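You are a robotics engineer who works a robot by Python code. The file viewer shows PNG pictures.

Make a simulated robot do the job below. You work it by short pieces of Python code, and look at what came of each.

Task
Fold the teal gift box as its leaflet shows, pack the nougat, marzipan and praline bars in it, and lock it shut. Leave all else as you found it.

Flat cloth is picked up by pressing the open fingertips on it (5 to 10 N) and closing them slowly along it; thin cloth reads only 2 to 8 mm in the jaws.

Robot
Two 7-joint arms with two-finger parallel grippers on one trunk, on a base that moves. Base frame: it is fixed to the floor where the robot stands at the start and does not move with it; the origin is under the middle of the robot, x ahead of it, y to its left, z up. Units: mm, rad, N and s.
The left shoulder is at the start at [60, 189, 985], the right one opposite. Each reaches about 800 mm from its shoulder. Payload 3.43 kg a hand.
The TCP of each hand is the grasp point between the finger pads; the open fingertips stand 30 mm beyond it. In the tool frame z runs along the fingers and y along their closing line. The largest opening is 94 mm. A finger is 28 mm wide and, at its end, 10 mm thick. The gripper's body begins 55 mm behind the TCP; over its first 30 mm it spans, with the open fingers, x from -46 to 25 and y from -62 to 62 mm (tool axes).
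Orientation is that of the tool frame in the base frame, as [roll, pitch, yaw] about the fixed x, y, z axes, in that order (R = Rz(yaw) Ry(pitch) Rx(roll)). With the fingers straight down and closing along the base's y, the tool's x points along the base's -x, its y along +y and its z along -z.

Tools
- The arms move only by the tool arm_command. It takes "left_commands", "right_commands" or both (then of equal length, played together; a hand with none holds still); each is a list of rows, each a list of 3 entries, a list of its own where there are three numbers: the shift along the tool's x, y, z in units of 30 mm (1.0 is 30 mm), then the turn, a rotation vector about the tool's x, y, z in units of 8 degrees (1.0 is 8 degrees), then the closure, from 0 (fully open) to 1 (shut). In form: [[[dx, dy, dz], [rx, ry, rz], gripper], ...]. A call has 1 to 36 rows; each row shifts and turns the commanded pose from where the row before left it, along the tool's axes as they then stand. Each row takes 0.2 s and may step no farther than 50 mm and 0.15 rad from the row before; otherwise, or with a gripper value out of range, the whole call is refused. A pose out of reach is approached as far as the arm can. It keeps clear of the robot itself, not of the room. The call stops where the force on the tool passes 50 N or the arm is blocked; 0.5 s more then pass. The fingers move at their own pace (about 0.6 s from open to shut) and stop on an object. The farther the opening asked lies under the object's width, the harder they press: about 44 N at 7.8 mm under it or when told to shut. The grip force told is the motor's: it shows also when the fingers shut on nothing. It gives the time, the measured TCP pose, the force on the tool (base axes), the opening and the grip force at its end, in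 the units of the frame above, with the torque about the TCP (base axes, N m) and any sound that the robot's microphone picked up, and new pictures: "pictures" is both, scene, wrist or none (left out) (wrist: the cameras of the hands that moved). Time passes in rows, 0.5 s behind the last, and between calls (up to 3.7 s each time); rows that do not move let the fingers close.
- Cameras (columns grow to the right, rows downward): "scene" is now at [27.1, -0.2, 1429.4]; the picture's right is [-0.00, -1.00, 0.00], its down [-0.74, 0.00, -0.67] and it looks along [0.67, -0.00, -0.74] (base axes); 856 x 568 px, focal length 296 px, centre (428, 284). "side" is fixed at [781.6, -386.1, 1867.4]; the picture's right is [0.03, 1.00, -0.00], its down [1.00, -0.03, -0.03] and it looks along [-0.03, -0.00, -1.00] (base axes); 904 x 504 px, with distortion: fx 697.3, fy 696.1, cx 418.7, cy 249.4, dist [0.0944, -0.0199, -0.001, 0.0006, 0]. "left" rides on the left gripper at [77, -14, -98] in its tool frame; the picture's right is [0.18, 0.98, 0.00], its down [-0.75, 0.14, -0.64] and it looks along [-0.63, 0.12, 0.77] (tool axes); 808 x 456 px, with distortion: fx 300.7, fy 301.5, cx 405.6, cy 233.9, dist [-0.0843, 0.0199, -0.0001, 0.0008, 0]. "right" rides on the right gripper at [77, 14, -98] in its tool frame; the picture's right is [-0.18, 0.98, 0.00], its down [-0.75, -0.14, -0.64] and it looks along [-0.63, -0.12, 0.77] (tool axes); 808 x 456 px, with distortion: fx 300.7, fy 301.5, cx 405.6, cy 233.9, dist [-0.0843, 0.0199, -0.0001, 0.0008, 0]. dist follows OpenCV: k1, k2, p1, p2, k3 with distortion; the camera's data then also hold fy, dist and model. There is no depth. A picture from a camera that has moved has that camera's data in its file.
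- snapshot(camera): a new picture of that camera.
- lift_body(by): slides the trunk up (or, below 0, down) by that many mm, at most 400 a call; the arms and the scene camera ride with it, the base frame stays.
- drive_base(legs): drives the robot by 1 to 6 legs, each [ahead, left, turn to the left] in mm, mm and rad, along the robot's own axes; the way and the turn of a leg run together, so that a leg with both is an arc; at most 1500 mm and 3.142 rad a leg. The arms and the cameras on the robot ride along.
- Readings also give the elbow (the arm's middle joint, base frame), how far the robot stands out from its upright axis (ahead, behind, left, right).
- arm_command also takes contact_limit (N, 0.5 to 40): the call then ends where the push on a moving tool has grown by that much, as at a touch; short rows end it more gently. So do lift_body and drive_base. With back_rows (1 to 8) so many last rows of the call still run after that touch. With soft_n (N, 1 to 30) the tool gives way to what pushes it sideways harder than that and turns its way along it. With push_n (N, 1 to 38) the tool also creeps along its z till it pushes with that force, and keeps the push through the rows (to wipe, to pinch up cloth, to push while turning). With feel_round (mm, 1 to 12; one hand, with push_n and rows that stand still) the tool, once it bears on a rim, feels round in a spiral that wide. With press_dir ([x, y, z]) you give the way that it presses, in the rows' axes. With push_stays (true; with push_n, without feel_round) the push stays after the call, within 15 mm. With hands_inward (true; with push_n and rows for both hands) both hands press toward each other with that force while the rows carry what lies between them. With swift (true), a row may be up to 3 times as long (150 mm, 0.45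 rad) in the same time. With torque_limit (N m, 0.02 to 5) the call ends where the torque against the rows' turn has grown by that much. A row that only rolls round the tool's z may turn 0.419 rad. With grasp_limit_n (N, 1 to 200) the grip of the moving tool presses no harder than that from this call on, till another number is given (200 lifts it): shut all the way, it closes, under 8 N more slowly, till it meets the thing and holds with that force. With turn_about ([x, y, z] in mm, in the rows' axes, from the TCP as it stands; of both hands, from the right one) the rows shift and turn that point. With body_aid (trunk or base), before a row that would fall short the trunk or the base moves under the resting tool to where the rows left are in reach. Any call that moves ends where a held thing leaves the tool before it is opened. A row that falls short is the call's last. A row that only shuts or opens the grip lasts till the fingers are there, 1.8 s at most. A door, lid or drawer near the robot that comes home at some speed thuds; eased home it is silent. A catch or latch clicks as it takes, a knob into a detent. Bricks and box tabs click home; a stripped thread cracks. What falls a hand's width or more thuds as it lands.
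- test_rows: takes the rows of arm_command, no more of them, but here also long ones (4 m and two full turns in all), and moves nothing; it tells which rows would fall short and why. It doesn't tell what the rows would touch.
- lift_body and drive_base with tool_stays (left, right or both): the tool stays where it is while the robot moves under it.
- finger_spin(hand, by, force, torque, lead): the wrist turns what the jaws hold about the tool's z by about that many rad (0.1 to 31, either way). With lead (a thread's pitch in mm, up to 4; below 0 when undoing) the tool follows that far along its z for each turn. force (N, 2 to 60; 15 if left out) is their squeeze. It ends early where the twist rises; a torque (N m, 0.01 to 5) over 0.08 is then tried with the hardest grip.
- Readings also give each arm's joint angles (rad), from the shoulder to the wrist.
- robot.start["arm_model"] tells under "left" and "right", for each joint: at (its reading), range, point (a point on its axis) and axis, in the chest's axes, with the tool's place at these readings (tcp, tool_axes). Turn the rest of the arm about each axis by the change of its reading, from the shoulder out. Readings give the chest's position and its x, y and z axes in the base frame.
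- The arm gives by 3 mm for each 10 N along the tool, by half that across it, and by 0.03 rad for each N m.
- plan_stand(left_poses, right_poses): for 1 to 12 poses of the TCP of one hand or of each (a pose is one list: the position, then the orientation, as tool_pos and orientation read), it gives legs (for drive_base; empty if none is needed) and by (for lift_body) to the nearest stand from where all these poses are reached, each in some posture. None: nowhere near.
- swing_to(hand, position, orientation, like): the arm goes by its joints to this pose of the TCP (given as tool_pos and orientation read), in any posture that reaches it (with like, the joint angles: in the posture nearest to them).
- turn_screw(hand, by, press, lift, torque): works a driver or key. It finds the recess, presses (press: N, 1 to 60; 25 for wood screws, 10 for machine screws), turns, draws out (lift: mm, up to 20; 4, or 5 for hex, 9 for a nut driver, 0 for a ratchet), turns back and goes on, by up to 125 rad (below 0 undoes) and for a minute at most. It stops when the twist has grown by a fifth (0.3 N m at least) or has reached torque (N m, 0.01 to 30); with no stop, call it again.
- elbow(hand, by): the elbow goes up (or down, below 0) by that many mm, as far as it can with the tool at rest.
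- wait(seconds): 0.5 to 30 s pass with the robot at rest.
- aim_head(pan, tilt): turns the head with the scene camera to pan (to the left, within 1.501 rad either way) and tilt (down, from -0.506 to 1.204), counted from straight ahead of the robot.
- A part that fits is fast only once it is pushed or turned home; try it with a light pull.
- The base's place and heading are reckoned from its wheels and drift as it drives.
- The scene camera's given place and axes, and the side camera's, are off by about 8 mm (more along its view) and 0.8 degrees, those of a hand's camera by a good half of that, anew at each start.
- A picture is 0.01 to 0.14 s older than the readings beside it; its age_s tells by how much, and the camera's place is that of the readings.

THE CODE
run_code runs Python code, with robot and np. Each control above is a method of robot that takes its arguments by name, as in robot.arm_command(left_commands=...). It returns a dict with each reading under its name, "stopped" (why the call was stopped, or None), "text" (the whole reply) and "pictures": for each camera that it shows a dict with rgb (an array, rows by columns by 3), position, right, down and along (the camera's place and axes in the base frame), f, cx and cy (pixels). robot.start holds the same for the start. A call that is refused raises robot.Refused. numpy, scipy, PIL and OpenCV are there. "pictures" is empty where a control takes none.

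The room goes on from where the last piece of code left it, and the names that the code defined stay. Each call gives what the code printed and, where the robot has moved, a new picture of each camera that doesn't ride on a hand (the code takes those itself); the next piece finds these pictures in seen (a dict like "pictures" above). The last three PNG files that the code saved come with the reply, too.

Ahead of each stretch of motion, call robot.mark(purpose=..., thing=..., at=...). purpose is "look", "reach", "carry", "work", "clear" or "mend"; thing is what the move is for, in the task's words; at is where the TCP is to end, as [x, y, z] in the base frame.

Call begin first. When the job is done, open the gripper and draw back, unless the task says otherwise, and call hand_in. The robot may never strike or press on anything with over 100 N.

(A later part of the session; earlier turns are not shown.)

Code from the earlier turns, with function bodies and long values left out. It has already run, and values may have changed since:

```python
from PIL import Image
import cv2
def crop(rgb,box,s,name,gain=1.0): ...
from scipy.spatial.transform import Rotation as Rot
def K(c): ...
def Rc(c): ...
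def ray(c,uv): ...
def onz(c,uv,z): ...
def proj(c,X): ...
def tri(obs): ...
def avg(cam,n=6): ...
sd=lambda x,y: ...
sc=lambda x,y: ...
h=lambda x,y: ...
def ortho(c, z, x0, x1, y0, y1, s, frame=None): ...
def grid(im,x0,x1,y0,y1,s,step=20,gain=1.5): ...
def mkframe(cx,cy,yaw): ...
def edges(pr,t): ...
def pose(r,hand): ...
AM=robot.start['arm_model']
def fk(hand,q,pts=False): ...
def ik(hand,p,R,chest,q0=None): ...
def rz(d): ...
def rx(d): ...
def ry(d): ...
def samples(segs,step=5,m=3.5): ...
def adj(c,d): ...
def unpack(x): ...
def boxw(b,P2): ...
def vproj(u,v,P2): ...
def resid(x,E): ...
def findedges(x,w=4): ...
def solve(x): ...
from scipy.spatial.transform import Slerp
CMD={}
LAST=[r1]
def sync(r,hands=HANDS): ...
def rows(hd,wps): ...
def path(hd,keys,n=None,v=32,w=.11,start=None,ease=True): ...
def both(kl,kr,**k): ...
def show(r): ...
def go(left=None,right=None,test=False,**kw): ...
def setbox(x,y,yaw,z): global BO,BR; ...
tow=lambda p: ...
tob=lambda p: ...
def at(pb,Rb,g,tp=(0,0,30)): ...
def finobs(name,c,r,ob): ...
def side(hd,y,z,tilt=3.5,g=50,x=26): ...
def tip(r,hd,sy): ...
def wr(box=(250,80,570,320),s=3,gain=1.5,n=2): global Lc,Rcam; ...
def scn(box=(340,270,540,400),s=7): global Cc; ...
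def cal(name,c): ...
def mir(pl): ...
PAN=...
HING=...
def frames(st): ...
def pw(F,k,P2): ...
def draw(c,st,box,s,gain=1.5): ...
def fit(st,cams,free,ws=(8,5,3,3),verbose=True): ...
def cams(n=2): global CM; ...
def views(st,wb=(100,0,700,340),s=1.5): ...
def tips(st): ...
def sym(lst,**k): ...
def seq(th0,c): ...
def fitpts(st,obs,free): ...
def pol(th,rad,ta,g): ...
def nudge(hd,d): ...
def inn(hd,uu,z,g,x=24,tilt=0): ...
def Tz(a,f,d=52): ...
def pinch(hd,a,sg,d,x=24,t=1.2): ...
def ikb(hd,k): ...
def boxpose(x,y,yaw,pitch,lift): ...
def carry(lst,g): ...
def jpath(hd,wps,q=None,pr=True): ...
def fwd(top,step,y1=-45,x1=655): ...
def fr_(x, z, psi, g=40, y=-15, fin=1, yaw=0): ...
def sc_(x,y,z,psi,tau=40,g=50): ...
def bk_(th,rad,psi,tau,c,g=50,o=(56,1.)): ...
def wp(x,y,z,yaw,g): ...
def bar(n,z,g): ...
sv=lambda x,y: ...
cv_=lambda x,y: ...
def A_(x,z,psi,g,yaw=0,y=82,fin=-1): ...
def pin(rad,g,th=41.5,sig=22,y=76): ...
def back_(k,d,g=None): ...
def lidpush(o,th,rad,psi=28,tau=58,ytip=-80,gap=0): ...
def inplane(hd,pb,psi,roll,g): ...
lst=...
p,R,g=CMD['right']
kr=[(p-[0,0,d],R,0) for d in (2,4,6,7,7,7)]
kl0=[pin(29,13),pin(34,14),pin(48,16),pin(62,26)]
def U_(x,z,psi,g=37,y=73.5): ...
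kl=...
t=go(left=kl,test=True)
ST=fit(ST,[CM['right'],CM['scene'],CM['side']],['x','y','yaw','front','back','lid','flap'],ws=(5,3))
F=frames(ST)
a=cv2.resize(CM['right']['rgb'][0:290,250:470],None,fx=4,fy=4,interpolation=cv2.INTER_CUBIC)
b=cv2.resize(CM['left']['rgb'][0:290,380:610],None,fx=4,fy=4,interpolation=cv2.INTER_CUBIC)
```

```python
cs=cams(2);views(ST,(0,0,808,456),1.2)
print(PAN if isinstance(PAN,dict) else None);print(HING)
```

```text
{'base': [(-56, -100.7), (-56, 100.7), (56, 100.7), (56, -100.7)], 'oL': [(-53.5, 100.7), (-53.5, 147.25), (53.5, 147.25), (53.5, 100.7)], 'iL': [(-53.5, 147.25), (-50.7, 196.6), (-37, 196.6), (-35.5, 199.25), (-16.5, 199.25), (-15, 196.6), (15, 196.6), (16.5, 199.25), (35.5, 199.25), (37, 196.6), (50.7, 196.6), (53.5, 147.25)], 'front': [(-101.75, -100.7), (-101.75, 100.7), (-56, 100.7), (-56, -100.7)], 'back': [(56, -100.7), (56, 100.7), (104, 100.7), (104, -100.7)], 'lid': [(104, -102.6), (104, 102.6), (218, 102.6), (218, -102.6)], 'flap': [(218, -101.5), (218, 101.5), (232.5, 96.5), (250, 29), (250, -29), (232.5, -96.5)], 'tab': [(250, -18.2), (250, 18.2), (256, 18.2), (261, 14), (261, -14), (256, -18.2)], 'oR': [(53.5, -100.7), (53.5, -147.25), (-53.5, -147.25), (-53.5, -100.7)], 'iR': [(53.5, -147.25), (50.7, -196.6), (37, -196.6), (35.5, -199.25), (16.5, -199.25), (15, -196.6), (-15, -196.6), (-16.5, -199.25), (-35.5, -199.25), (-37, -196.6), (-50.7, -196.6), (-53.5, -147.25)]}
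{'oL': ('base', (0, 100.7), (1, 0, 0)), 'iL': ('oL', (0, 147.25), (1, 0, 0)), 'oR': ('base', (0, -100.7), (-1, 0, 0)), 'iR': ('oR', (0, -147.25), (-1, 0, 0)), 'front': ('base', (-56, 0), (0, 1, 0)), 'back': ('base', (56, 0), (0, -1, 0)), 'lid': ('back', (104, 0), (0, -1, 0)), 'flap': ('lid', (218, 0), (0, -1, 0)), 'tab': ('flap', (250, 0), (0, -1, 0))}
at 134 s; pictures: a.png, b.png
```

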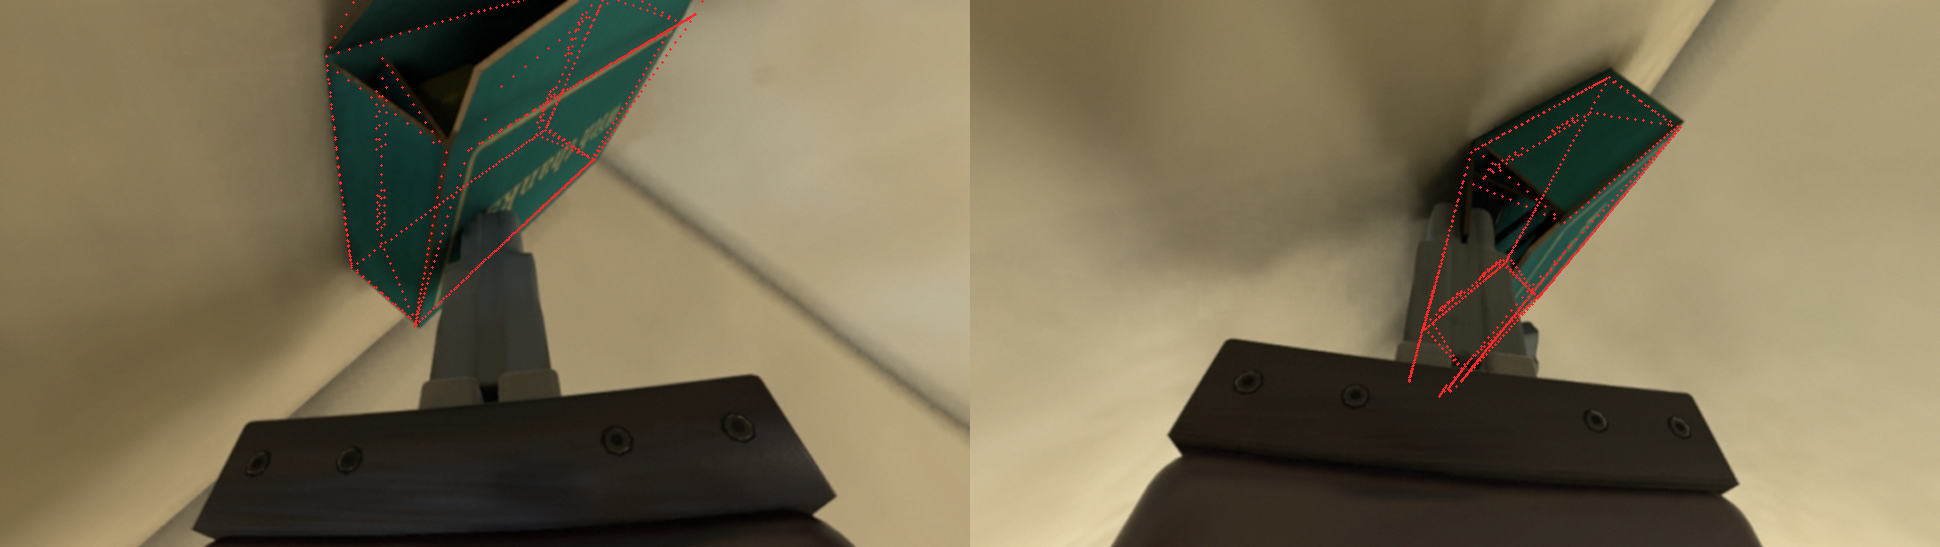

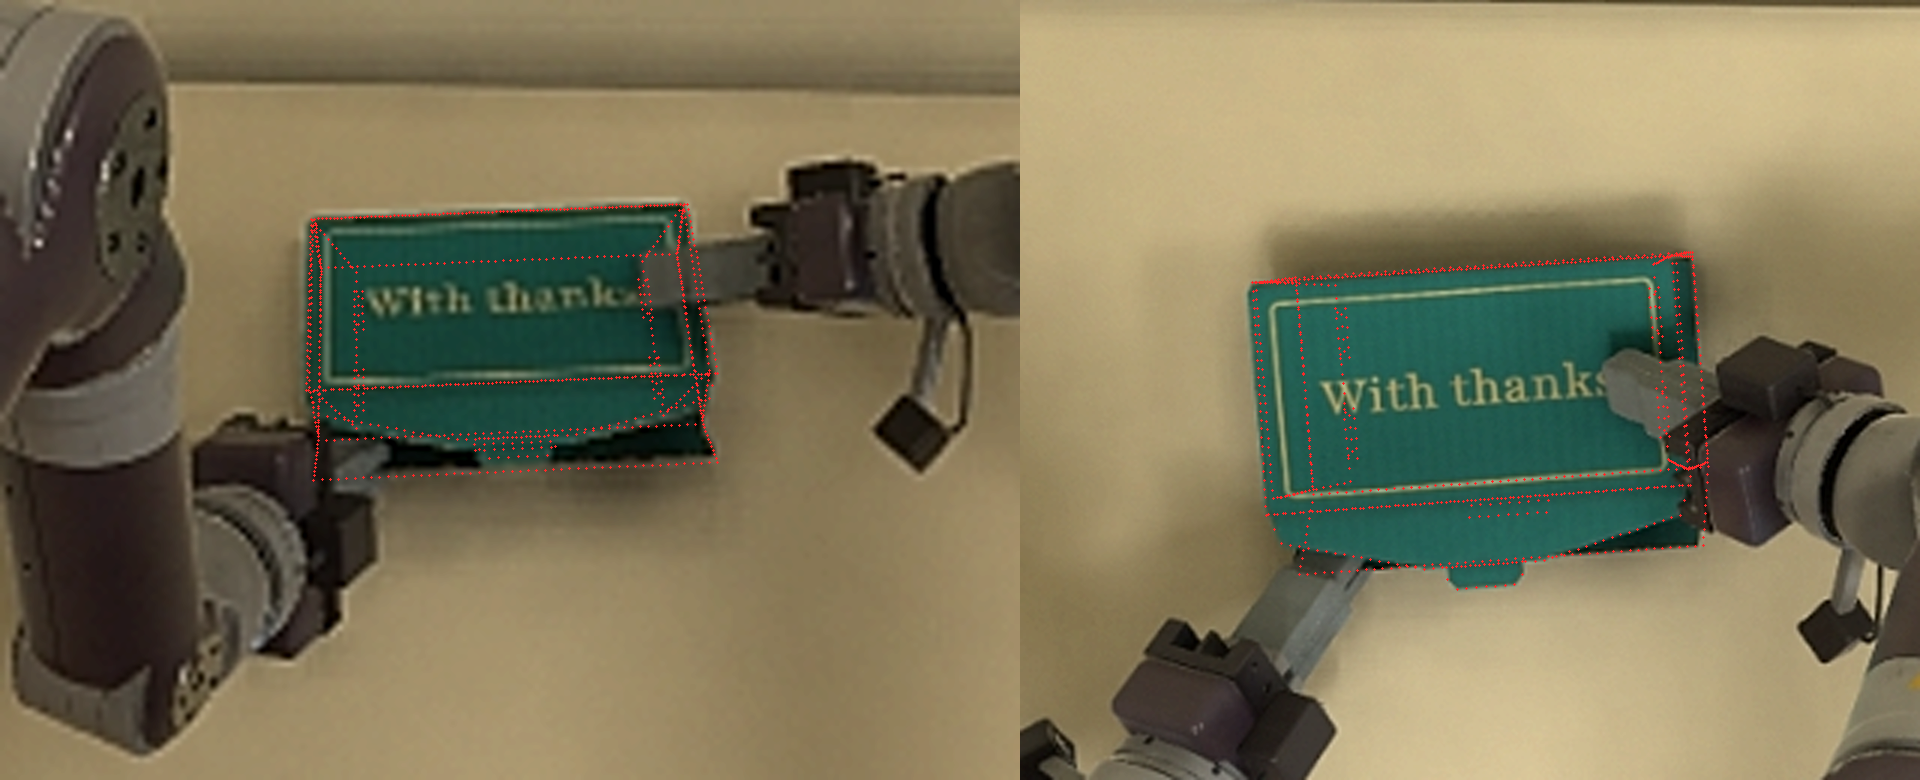

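```python
def corners(k,sy):
    p,R,g=k
    return np.array([tob(p+R@np.array([sx*14,sy*(g/2+1+t),30])) for sx in(-1,1) for t in (0,10)])
def dens(ks,start,w=.13,v=35):
    out=[];a=start
    for b in ks:
        n=int(np.ceil(max(np.linalg.norm(b[0]-a[0])/v,Rot.from_matrix(a[1].T@b[1]).magnitude()/w,1e-6)))
        S=Slerp([0,1],Rot.from_matrix([a[1],b[1]]))
        for i in range(1,n+1):
            s=i/n;out.append((a[0]*(1-s)+b[0]*s,S(s).as_matrix(),a[2]*(1-s)+b[2]*s))
        a=b
    return out
kl2=dens(kl,CMD['left'],.14)
np.set_printoptions(precision=1,suppress=True,linewidth=200)
for k in kl2+[U_(-41,46.5,49),U_(-41,46.5,55)]:
    print(round(k[2]),'up',corners(k,1)[[0,2]].ravel(),'lo',corners(k,-1)[[0,2]].ravel(),'lowest',corners(k,-1)[:,2].min().round(1))
t=go(left=kl2,test=True)
```

```text
13 up [-76.9  63.1  29.2 -69.1  89.   22.3] lo [-86.8  63.   18.  -79.1  89.   11. ] lowest 3.5
14 up [-80.3  63.   32.9 -72.5  89.   25.9] lo [-90.9  63.   20.9 -83.1  89.   14. ] lowest 6.5
16 up [-90.1  63.   42.9 -82.4  89.   36. ] lo [-102.    63.    29.4  -94.3   89.    22.5] lowest 15.0
26 up [-97.3  63.   55.9 -89.5  89.   49. ] lo [-115.8   62.9   35.  -108.1   88.9   28. ] lowest 20.5
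32 up [-99.5  61.8  56.5 -90.8  88.2  53. ] lo [-120.8   65.5   30.9 -112.    91.9   27.4] lowest 19.7
37 up [-101.8   60.3   57.   -92.2   86.7   57. ] lo [-125.3   68.9   27.1 -115.8   95.2   27.1] lowest 19.5
37 up [-96.8  60.3  55.  -87.2  86.7  55. ] lo [-120.3   68.9   25.1 -110.8   95.2   25.1] lowest 17.5
37 up [-84.8  60.3  54.  -75.2  86.7  54. ] lo [-108.3   68.9   24.1  -98.8   95.2   24.1] lowest 16.5
37 up [-71.8  60.3  53.5 -62.2  86.7  53.5] lo [-95.8  69.1  24.1 -86.3  95.4  24.1] lowest 16.5
37 up [-60.8  60.3  53.5 -51.2  86.7  53.5] lo [-86.2  69.6  25.4 -76.7  95.9  25.4] lowest 18.3
37 up [-51.8  60.3  53.5 -42.2  86.7  53.5] lo [-78.6  70.1  26.9 -69.   96.4  26.9] lowest 20.1
37 up [-46.8  60.3  53.  -37.2  86.7  53. ] lo [-74.   70.3  26.9 -64.4  96.6  26.9] lowest 20.2
37 up [-45.8  60.3  51.  -36.2  86.7  51. ] lo [-73.   70.3  24.9 -63.4  96.6  24.9] lowest 18.2
37 up [-45.8  60.3  48.5 -36.2  86.7  48.5] lo [-73.   70.3  22.4 -63.4  96.6  22.4] lowest 15.7
37 up [-45.8  60.3  47.  -36.2  86.7  47. ] lo [-72.6  70.1  20.4 -63.   96.4  20.4] lowest 13.6
37 up [-45.8  60.3  47.  -36.2  86.7  47. ] lo [-72.6  70.1  20.4 -63.   96.4  20.4] lowest 13.6
37 up [-45.8  60.3  47.  -36.2  86.7  47. ] lo [-72.6  70.1  20.4 -63.   96.4  20.4] lowest 13.6
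37 up [-45.8  60.3  46.5 -36.2  86.7  46.5] lo [-69.8  69.1  17.1 -60.3  95.4  17.1] lowest 9.5
37 up [-45.8  60.3  46.5 -36.2  86.7  46.5] lo [-66.8  68.   14.6 -57.2  94.3  14.6] lowest 6.4
every row is in reach
at 134 s; pictures: scene, side
```

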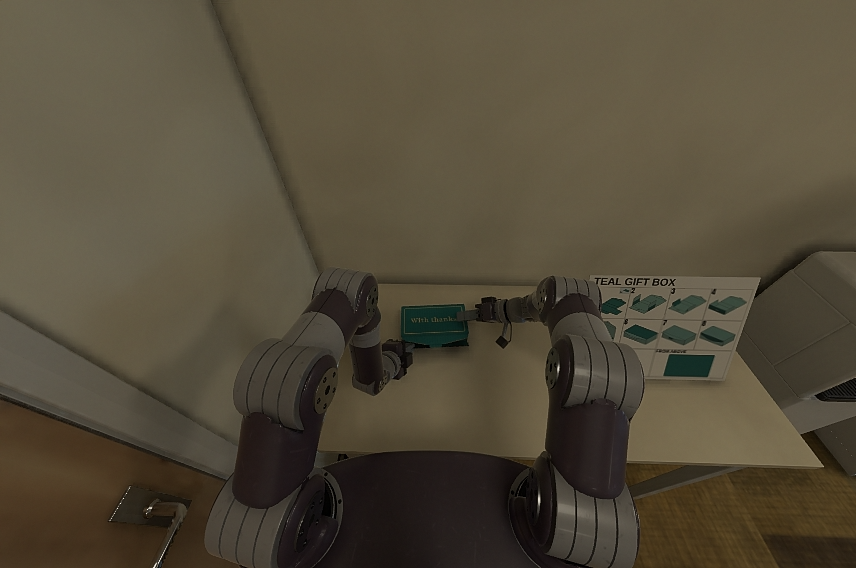

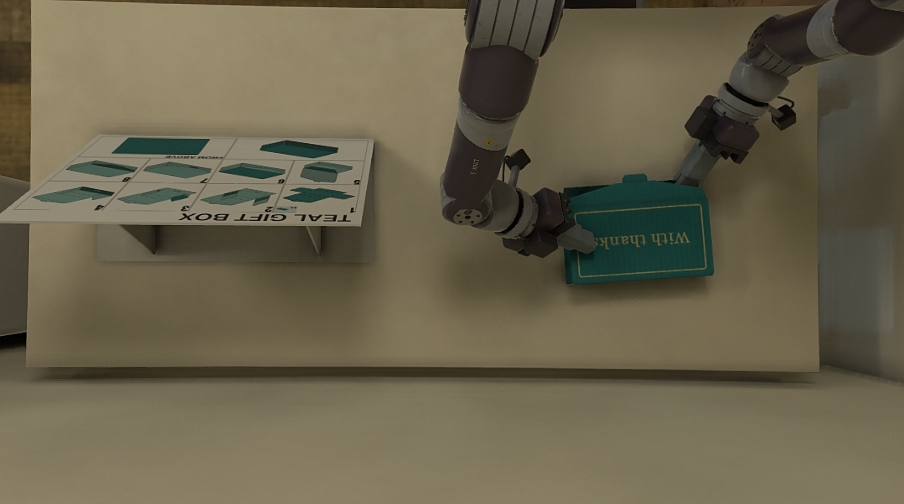

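```python
robot.mark(purpose='work',thing='front wall and lid of the teal gift box',at=kl2[-1][0].tolist())
p,R,g=CMD['right'];kr=[(p-[0,0,.8],R,g),(p-[0,0,1.8],R,g)]
r=go(left=kl2[:-1],right=kr)
print('up',tip(r,'left',1),'lo',tip(r,'left',-1))
cs=cams(2);ST['front']=55;ST2=fit(ST,cs,['x','y','yaw','flap'],(5,3,3));views(ST2,(0,0,808,456),1.2)
```

```text
left box [-73.1  85.6  58.6] err [0.5 0.2 3. ] rot [-0.4 -0.5  0.3] F [-1.7 -0.7  7.1] T [-0.04, -0.17, 0.01] w 37.1 2.1
right box [-14.5 -99.7  74.8] err [-0.1 -0.3  5.7] rot [ 0.9 -0.6 -0.4] F [ 1.1  1.7 16.6] T [0.35, -0.04, 0.04] w 0.0 33.7
['time: 137.5', "left joints allow a turn about the tool's z of: [1.396, -4.538]", "right joints allow a turn about the tool's z of: [1.571, -4.887]", 'stops so far: 1']
up [-40.3  73.8  50.3] lo [-67.   83.2  23.4]
{'x': (749.5, 0.2), 'y': (-57.5, 0.2), 'yaw': (1.9, 0.2), 'flap': (5.3, 3.9)} n 316 med 0.36
at 138 s; pictures: scene, side, a.png, b.png
```

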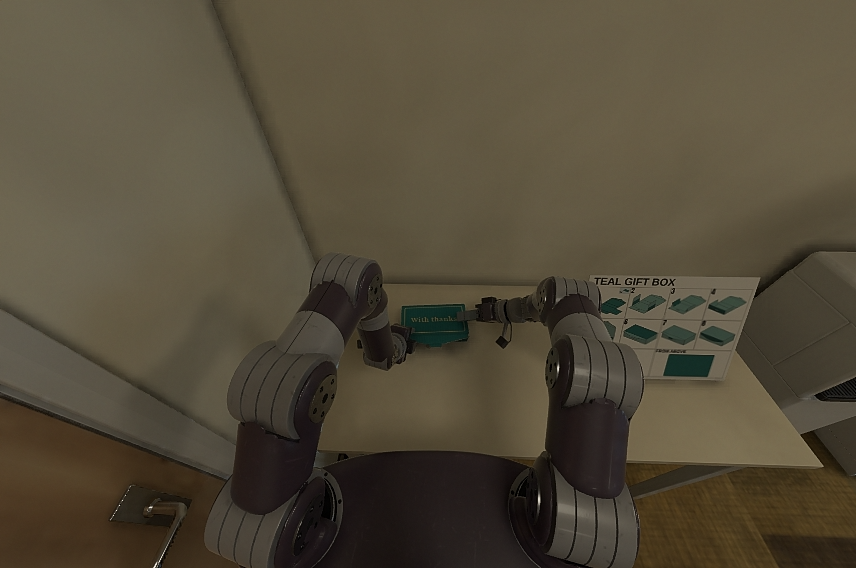

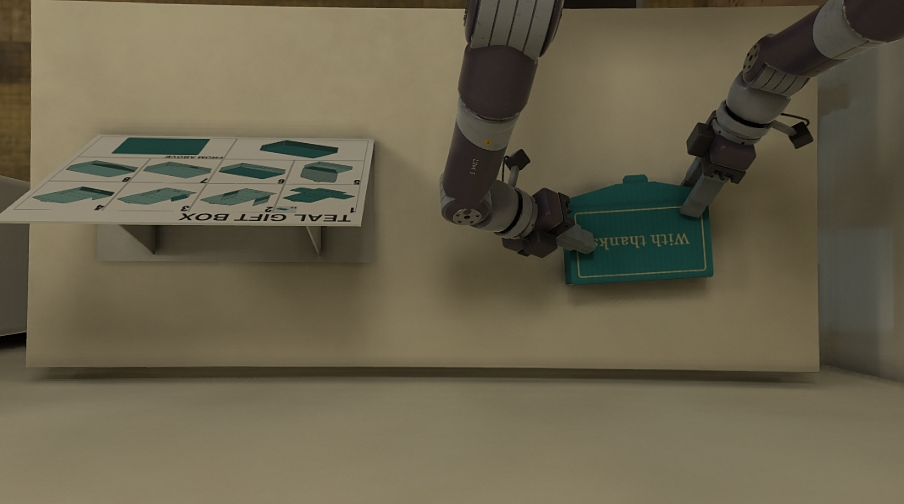

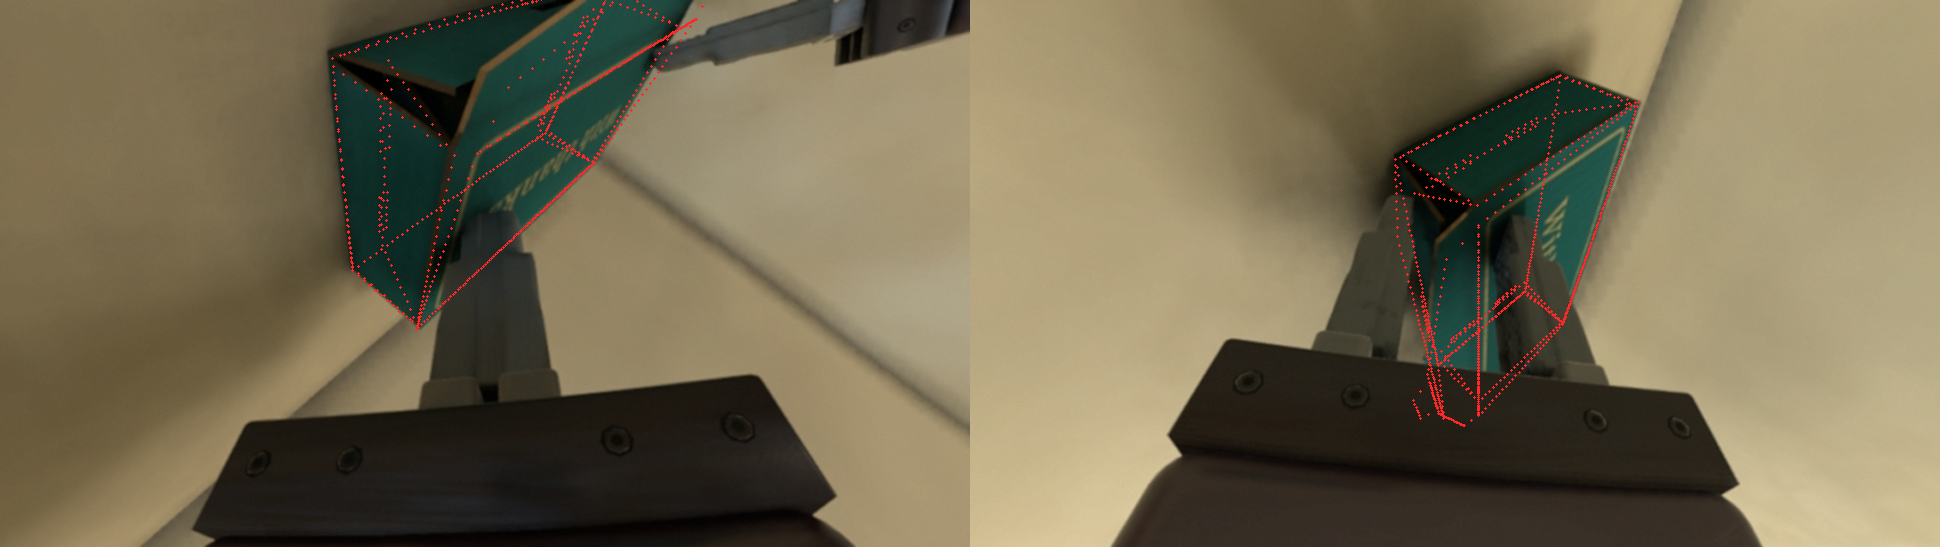

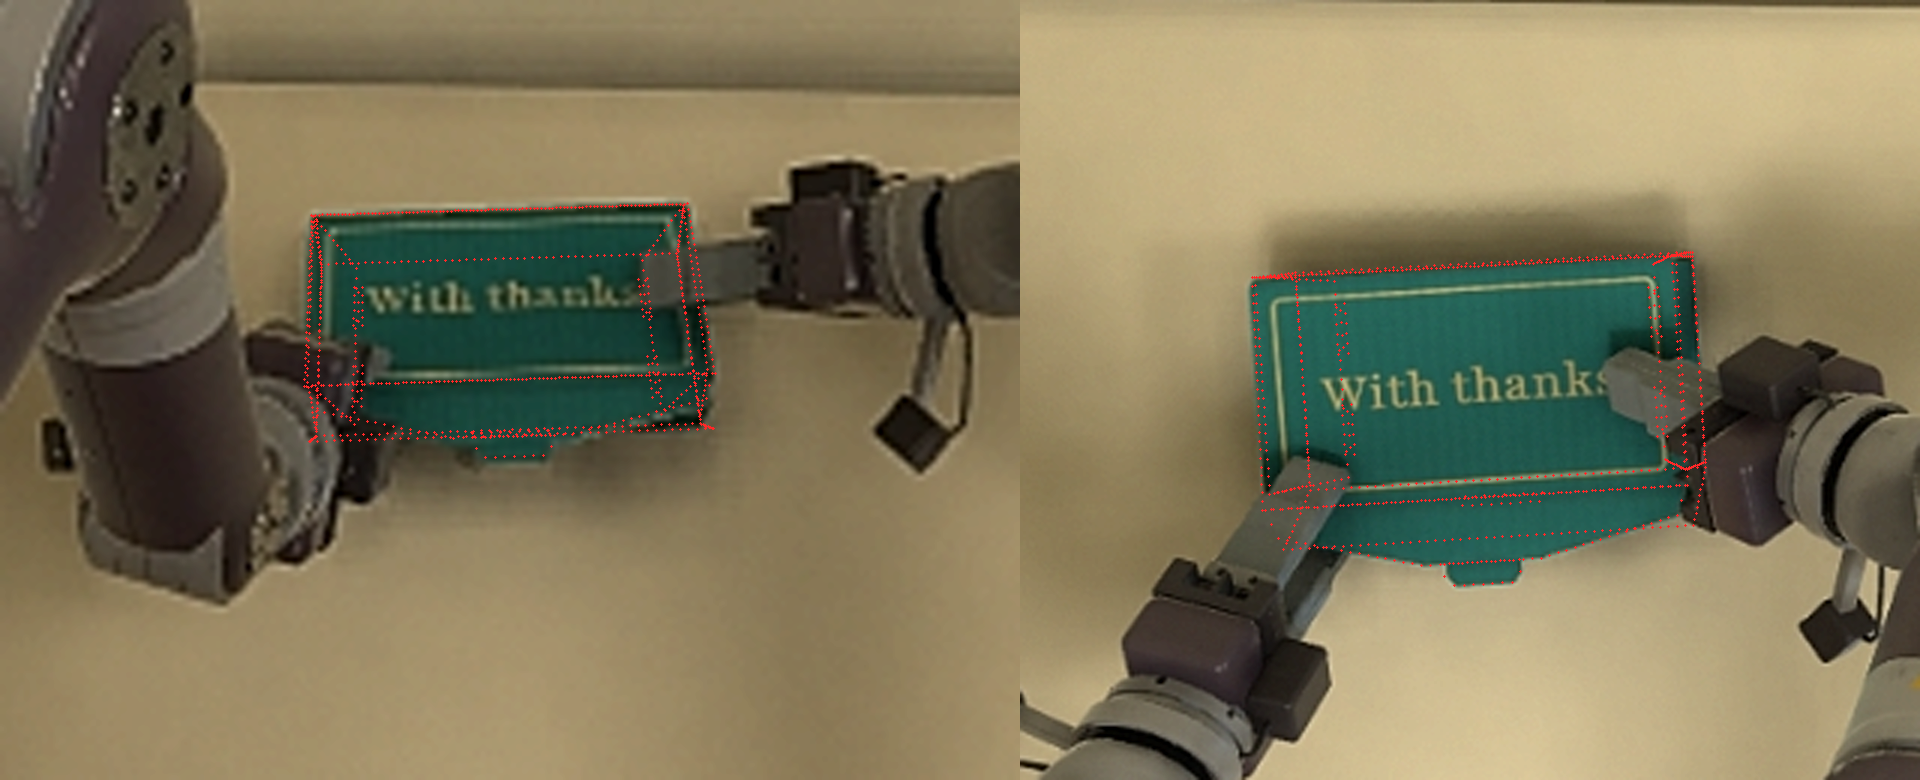

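```python
kl3=[U_(-41,45,44),U_(-41,43.5,47),U_(-41,43,51),U_(-41,43,54.5),U_(-41,43,56),U_(-41,43,56)]
t=go(left=kl3,test=True)
if 'every row is in reach' in t['text']:
    robot.mark(purpose='work',thing='front wall of the teal gift box',at=kl3[-1][0].tolist())
    r=go(left=kl3)
    print('up',tip(r,'left',1),'lo',tip(r,'left',-1))
    cs=cams(2);ST2['front']=87;ST=fit(ST2,cs,['x','y','yaw','flap'],(5,3,3));views(ST,(200,0,620,300),2.3)
    Image.fromarray(np.hstack([np.array(Image.fromarray(np.clip(CM[k]['rgb']*1.8,0,255).astype(np.uint8)).crop(b).resize((960,960),Image.LANCZOS)) for k,b in (('right',(250,0,490,240)),('left',(300,60,540,300)))])).save('c.png')
```

```text
every row is in reach
left box [-74.4  86.6  49.7] err [0.3 0.9 6.1] rot [-0.4 -1.2  0. ] F [-0.8  1.1 13.9] T [-0.06, -0.44, 0.0] w 37.9 6.1
right box [-14.6 -99.8  74.9] err [-0.2 -0.4  5.8] rot [ 0.7 -0.5 -0.4] F [-0.1  2.3 17.2] T [0.34, -0.01, -0.03] w 0.0 33.8
['time: 138.8', "left joints allow a turn about the tool's z of: [1.396, -4.538]", 'stops so far: 1']
up [-40.5  74.3  50.3] lo [-60.8  81.7  16.7]
{'x': (749.7, 0.1), 'y': (-57.6, 0.2), 'yaw': (2.1, 0.1), 'flap': (6.8, 2.8)} n 422 med 0.41
at 139 s; pictures: scene, side, a.png, b.png, c.png
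```

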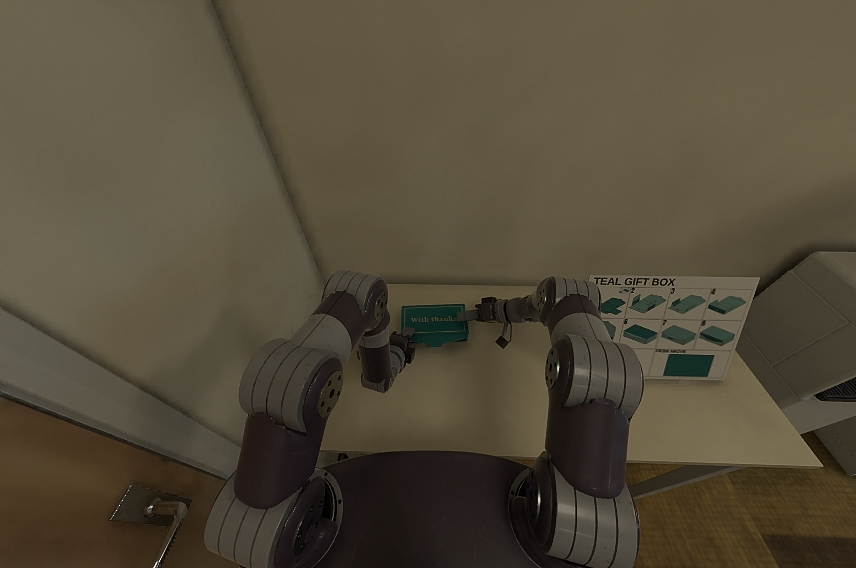

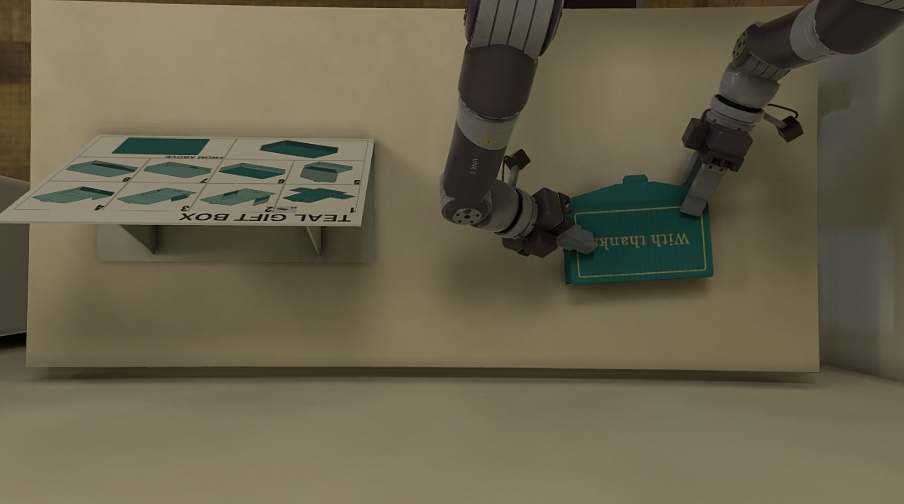

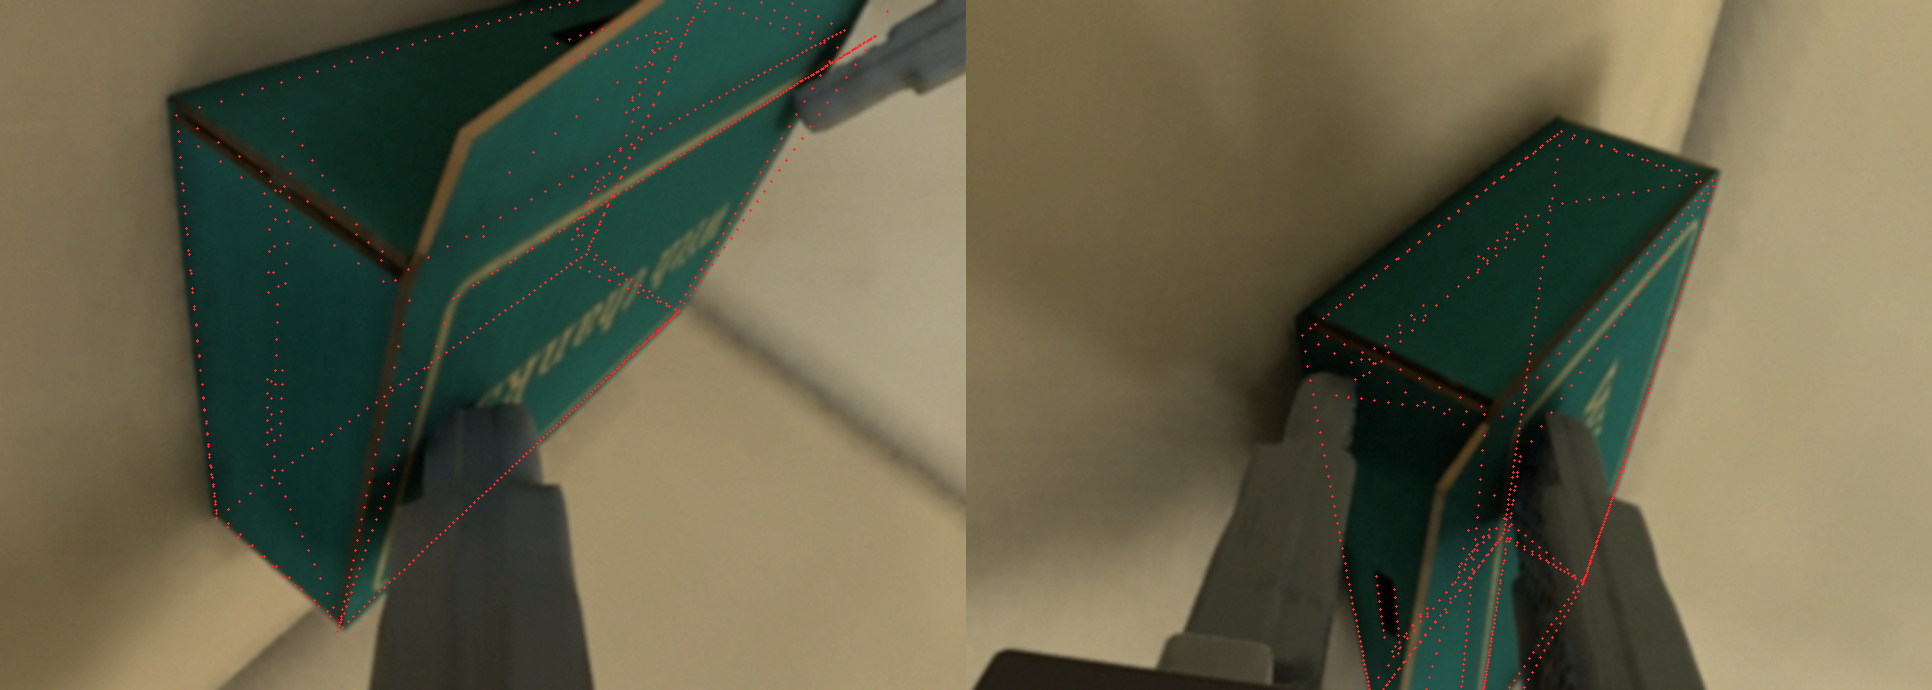

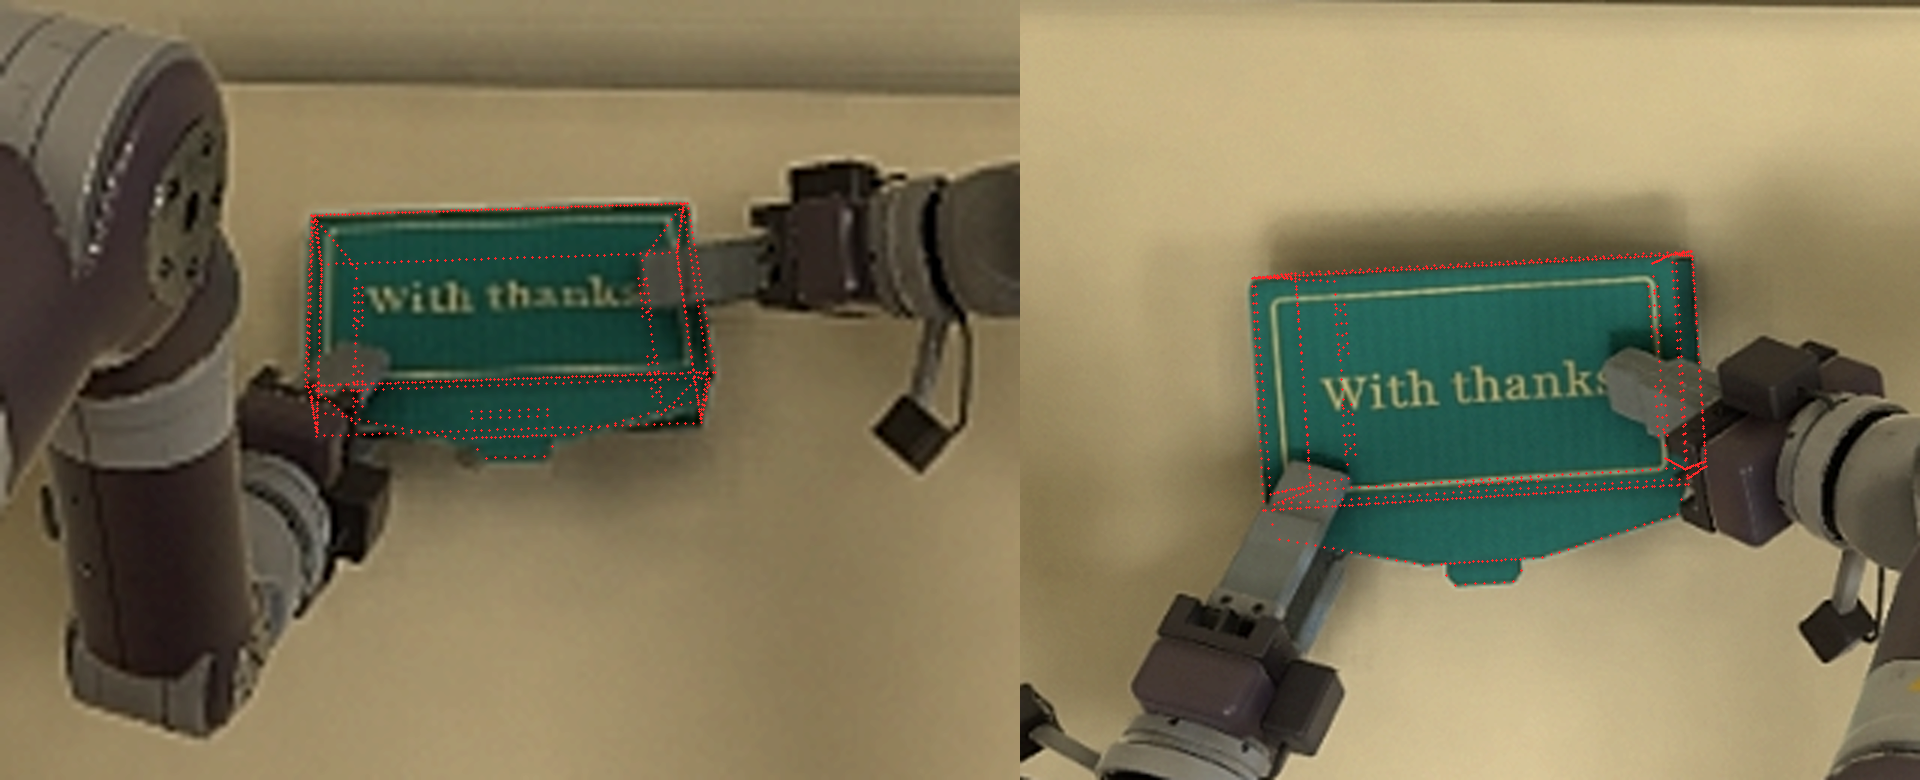

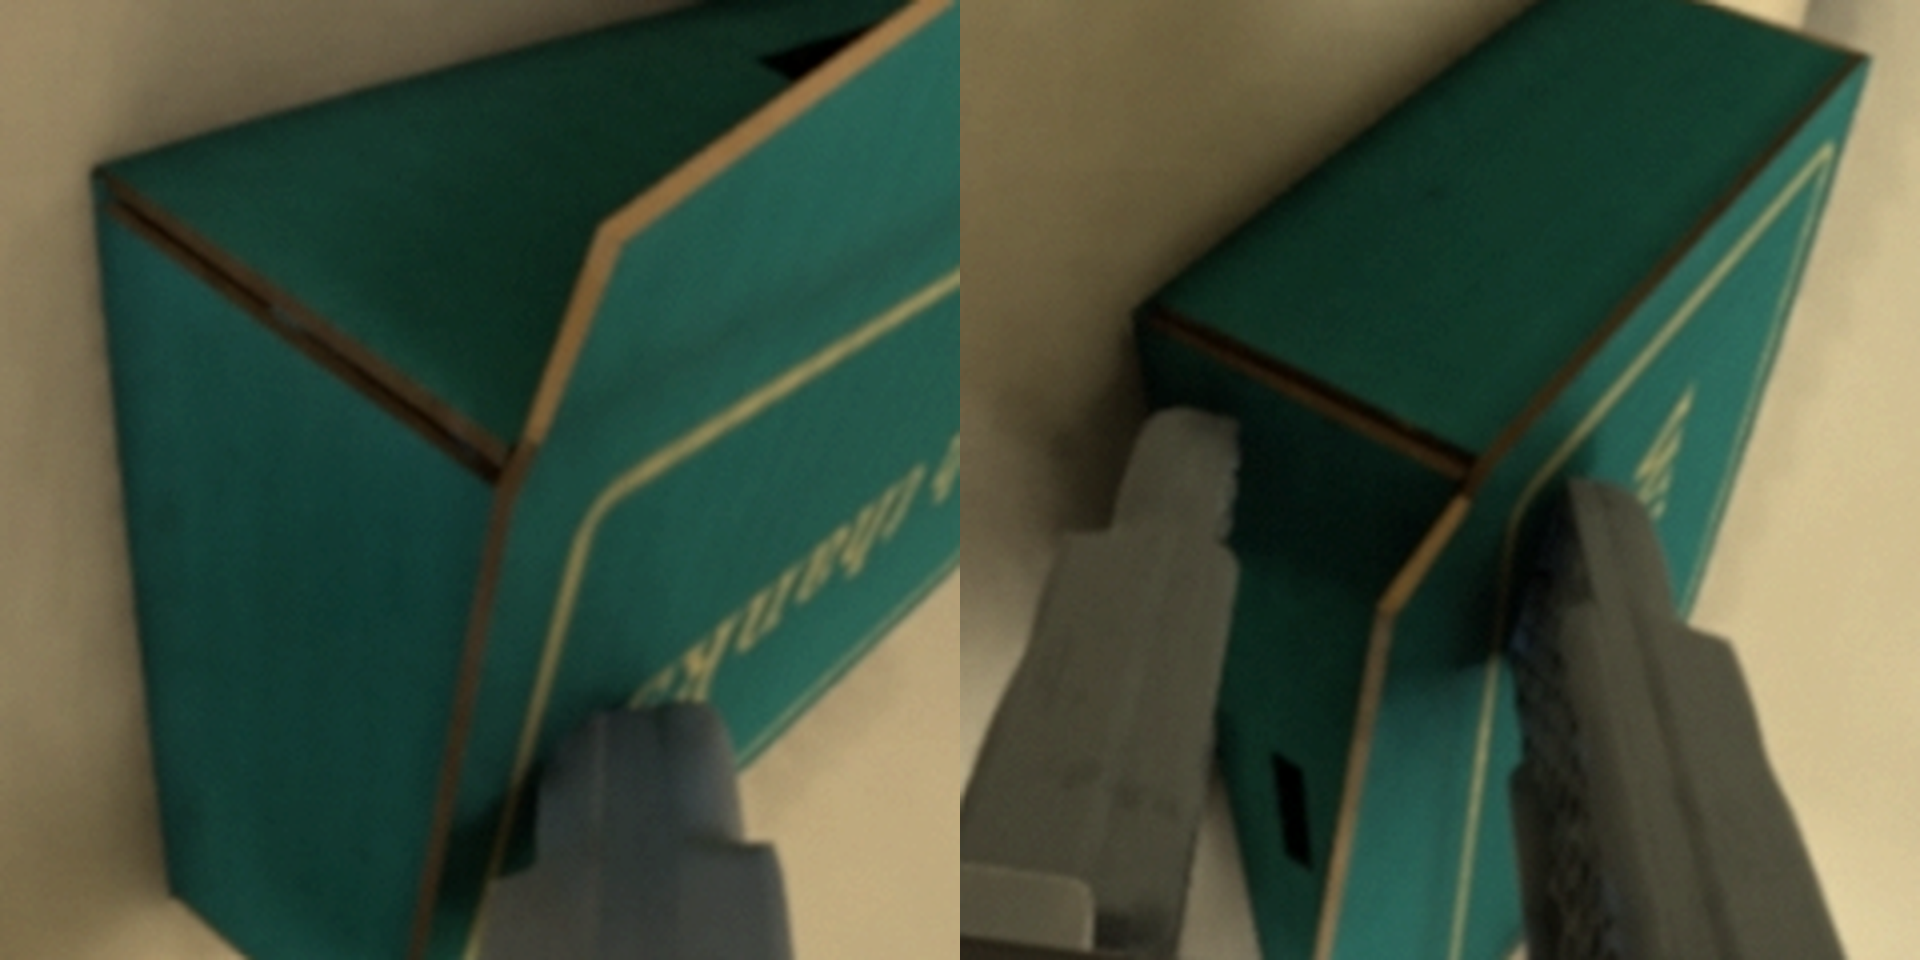

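```python
setbox(749.7,-57.6,2.1,780.)
print(LAST[0]['text'])
c0=CMD['right'];kend=fr_(-122,54,72,18,y=-10)
S=Slerp([0,1],Rot.from_matrix([c0[1],kend[1]]));print(np.degrees(Rot.from_matrix(c0[1].T@kend[1]).magnitude()))
def tp_(pb,s,g):
    R=S(s).as_matrix();return (tow(pb)-R@np.array([0,0,30.]),R,g)
print(tob(c0[0]+30*c0[1][:,2]),tob(kend[0]+30*kend[1][:,2]))
kr=path('right',[tp_((-10,-80,78),.04,0),tp_((-70,-75,92),.35,10),tp_((-128,-40,80),.75,18),kend],w=.125)
print(len(kr));t=go(right=kr,test=True)
```

```text
time: 138.8
left_tool_pos: [669.5, 24.6, 829.7]
left_orientation: [2.142, 0.0, 1.271]
left_force: [-0.9, 1.1, 13.9]
left_wrist_torque: [-0.06, -0.44, 0.0]
left_gripper_width: 37.9
left_grasp_force: 6.1
left_joint angles: [-0.284, 0.829, 0.691, 1.759, -0.012, -1.138, -1.571]
left_elbow: [505.5, 75.6, 1210.6]
right_tool_pos: [738.3, -158.7, 854.9]
right_orientation: [2.22, 0.533, -3.104]
right_force: [-0.2, 2.3, 17.2]
right_wrist_torque: [0.34, -0.01, -0.03]
right_gripper_width: 0.0
right_grasp_force: 33.8
right_joint angles: [0.22, 0.969, 0.658, 0.993, -1.777, -1.051, 1.541]
right_elbow: [520.0, -287.4, 1181.4]
left joints allow a turn about the tool's z of: [1.396, -4.538]
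trunk travel left (down, up): [-707.0, 283.0]
robot x, y, heading: [181.2, -37.0, 0.001]
stands out: [587.0, 247.0, 270.0, 338.0]
chest position: [180.6, -37.1, 1132.7]
chest axes: [[1.0, -0.0008, 0.0009], [0.0008, 1.0, 0.0], [-0.0009, 0.0, 1.0]]
head pan, tilt: [-0.002, 0.833]
stops so far: 1
122.17412301351305
[ -6.  -76.4  53.1] [-118.9  -10.    63.5]
19
every row is in reach
at 139 s; pictures: scene, side
```

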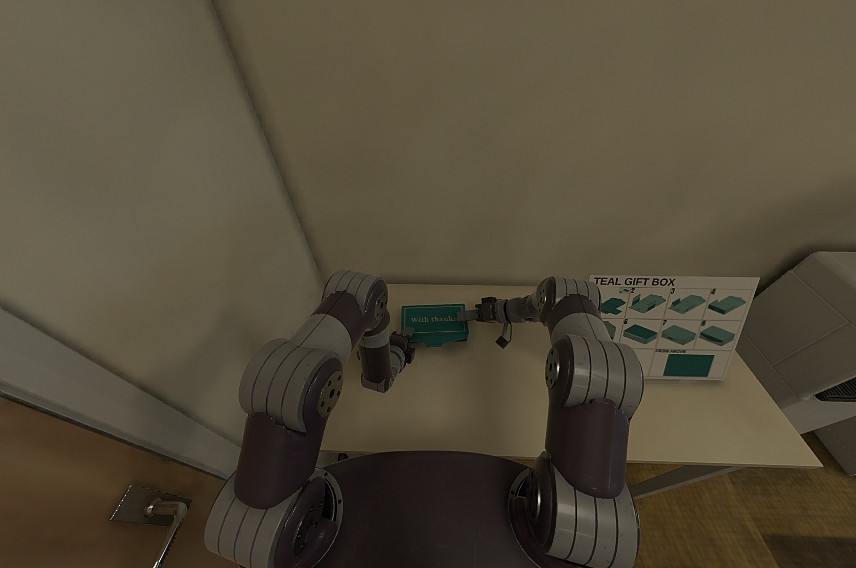

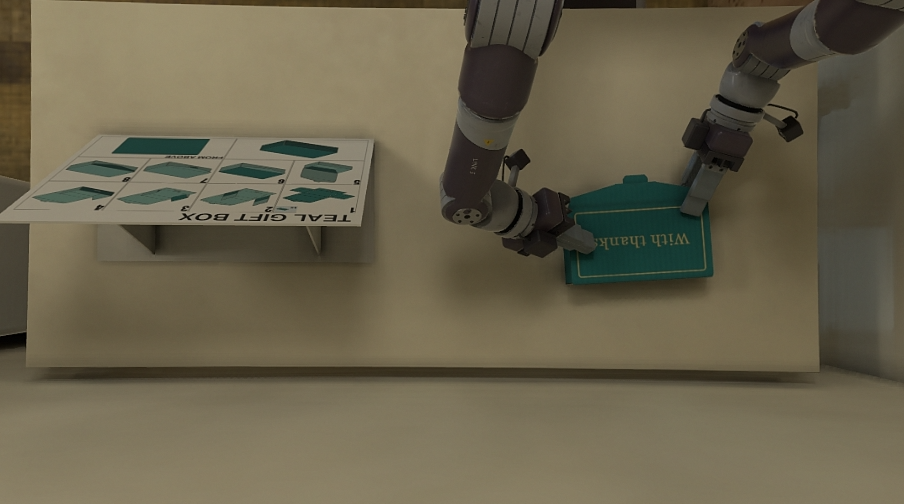

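```python
chest=np.array(LAST[0]['chest position'])
def links(hd,q):
    T,A,P=fk(hd,q,1);P=[P[1],P[3],P[5],T-55*A[:,2]]
    return np.vstack([np.linspace(a,b,12) for a,b in zip(P,P[1:])])+chest
LL=links('left',np.array(LAST[0]['left_joint angles']))
q=np.array(LAST[0]['right_joint angles'])
np.set_printoptions(precision=2)
for w in kr:
    e,q=ik('right',w[0],w[1],chest,q);RL=links('right',q)
    print(round(e,1),q,'d',np.linalg.norm(RL[:,None]-LL[None],axis=2).min().round(),'wrist',RL[23].round(),'cam',tob(w[0]+w[1]@[77,14,-98]).round(),'tip',tob(w[0]+30*w[1][:,2]).round())
print(AM['right']['range'])
```

```text
0.0 [ 0.21  0.88  0.68  1.05 -1.8  -1.    1.51] d 263.0 wrist [ 678. -320.  987.] cam [-120. -173.  115.] tip [ -9. -80.  75.]
0.0 [ 0.2   0.8   0.72  1.1  -1.79 -0.95  1.44] d 261.0 wrist [ 669. -314. 1000.] cam [-125. -173.  121.] tip [-13. -80.  81.]
0.0 [ 0.19  0.71  0.78  1.15 -1.76 -0.88  1.34] d 257.0 wrist [ 657. -306. 1012.] cam [-132. -172.  125.] tip [-20. -81.  84.]
0.0 [ 0.17  0.61  0.84  1.21 -1.71 -0.81  1.22] d 252.0 wrist [ 642. -296. 1022.] cam [-142. -170.  129.] tip [-29. -80.  88.]
0.0 [ 0.15  0.5   0.93  1.26 -1.63 -0.73  1.07] d 245.0 wrist [ 622. -284. 1031.] cam [-154. -168.  131.] tip [-41. -79.  90.]
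0.0 [ 0.12  0.37  1.05  1.3  -1.52 -0.66  0.9 ] d 237.0 wrist [ 600. -269. 1038.] cam [-168. -165.  133.] tip [-53. -78.  91.]
0.0 [ 0.08  0.23  1.19  1.31 -1.38 -0.58  0.7 ] d 229.0 wrist [ 576. -254. 1043.] cam [-182. -161.  133.] tip [-66. -76.  92.]
0.0 [ 0.03  0.07  1.37  1.29 -1.21 -0.51  0.48] d 221.0 wrist [ 552. -236. 1044.] cam [-195. -157.  132.] tip [-78. -73.  92.]
0.0 [-0.03 -0.13  1.6   1.24 -1.   -0.43  0.23] d 212.0 wrist [ 525. -217. 1041.] cam [-210. -151.  130.] tip [-91. -69.  90.]
0.0 [-0.12 -0.2   1.64  1.33 -0.56 -0.45 -0.25] d 202.0 wrist [ 498. -196. 1035.] cam [-225. -144.  127.] tip [-105.  -63.   88.]
0.0 [-0.21 -0.2   1.64  1.43 -0.18 -0.54 -0.64] d 191.0 wrist [ 473. -176. 1026.] cam [-238. -136.  123.] tip [-117.  -56.   86.]
0.0 [-0.32 -0.17  1.64  1.47  0.08 -0.67 -0.9 ] d 181.0 wrist [ 452. -157. 1014.] cam [-247. -128.  119.] tip [-125.  -49.   83.]
0.0 [-0.41 -0.11  1.64  1.47  0.25 -0.79 -1.07] d 172.0 wrist [ 438. -140. 1001.] cam [-252. -120.  115.] tip [-128.  -42.   81.]
0.0 [-0.49 -0.04  1.64  1.44  0.38 -0.9  -1.2 ] d 163.0 wrist [ 429. -126.  987.] cam [-251. -114.  112.] tip [-127.  -37.   79.]
0.0 [-0.55  0.04  1.64  1.39  0.47 -0.99 -1.3 ] d 154.0 wrist [ 422. -113.  972.] cam [-251. -108.  107.] tip [-126.  -31.   76.]
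0.0 [-0.61  0.13  1.64  1.34  0.54 -1.07 -1.38] d 147.0 wrist [ 417. -103.  958.] cam [-250. -102.  103.] tip [-124.  -25.   73.]
0.0 [-0.65  0.2   1.64  1.28  0.6  -1.14 -1.45] d 141.0 wrist [413. -94. 944.] cam [-248.  -97.   98.] tip [-123.  -20.   70.]
0.0 [-0.69  0.28  1.64  1.21  0.64 -1.2  -1.51] d 135.0 wrist [410. -87. 930.] cam [-247.  -92.   94.] tip [-121.  -15.   67.]
0.0 [-0.72  0.36  1.63  1.15  0.68 -1.25 -1.57] d 130.0 wrist [408. -80. 916.] cam [-245.  -87.   90.] tip [-119.  -10.   64.]
[[-2.25147, 2.25147], [-0.31416, 2.70526], [-0.45379, 1.65806], [0.03491, 2.56563], [-2.86234, 2.86234], [-2.00713, 0.95993], [-3.00197, 3.00197]]
at 139 s; pictures: none, as the robot has not moved
```

```python
robot.mark(purpose='reach',thing='small tab of the teal gift box',at=kr[-1][0].tolist())
r=go(right=kr)
print(r['right_joint angles'],r['right_elbow'],r['left_elbow'],r['chest position'])
print('lo',tip(r,'right',1),'Lup',tip(r,'left',1))
cs=cams(2);ST=fit(ST,cs,['x','y','yaw'],(5,3,3));views(ST,(200,40,620,340),2.3)
def zoom(br=(300,80,540,320),bl=(300,140,540,380),gain=1.8):
    Image.fromarray(np.hstack([np.array(Image.fromarray(np.clip(CM[k]['rgb']*gain,0,255).astype(np.uint8)).crop(b).resize((960,960),Image.LANCZOS)) for k,b in (('right',br),('left',bl))])).save('c.png')
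zoom()
```

```text
left box [-76.84  84.87  49.8 ] err [0.54 0.69 6.19] rot [-0.34 -1.11  0.14] F [-1.49  0.35 14.5 ] T [-0.07, -0.43, 0.03] w 38.0 6.6
right box [-148.48   -7.56   72.9 ] err [-1.04  2.44  0.12] rot [ 0.35 -0.1  -0.51] F [0.31 0.39 0.3 ] T [-0.01, 0.01, 0.04] w 17.3 0.1
['time: 143.8', "right joints allow a turn about the tool's z of: [4.538, -1.571]", 'stops so far: 1']
[-0.724, 0.365, 1.662, 1.101, 0.696, -1.248, -1.573] [377.5, -102.2, 1187.2] [508.5, 71.9, 1212.4] [179.9, -36.6, 1138.4]
lo [-122.89   -7.68   54.5 ] Lup [-42.79  73.04  50.33]
{'x': (749.1, 0.2), 'y': (-58.1, 0.2), 'yaw': (1.8, 0.1)} n 474 med 0.29
at 144 s; pictures: scene, side, a.png, b.png, c.png
```

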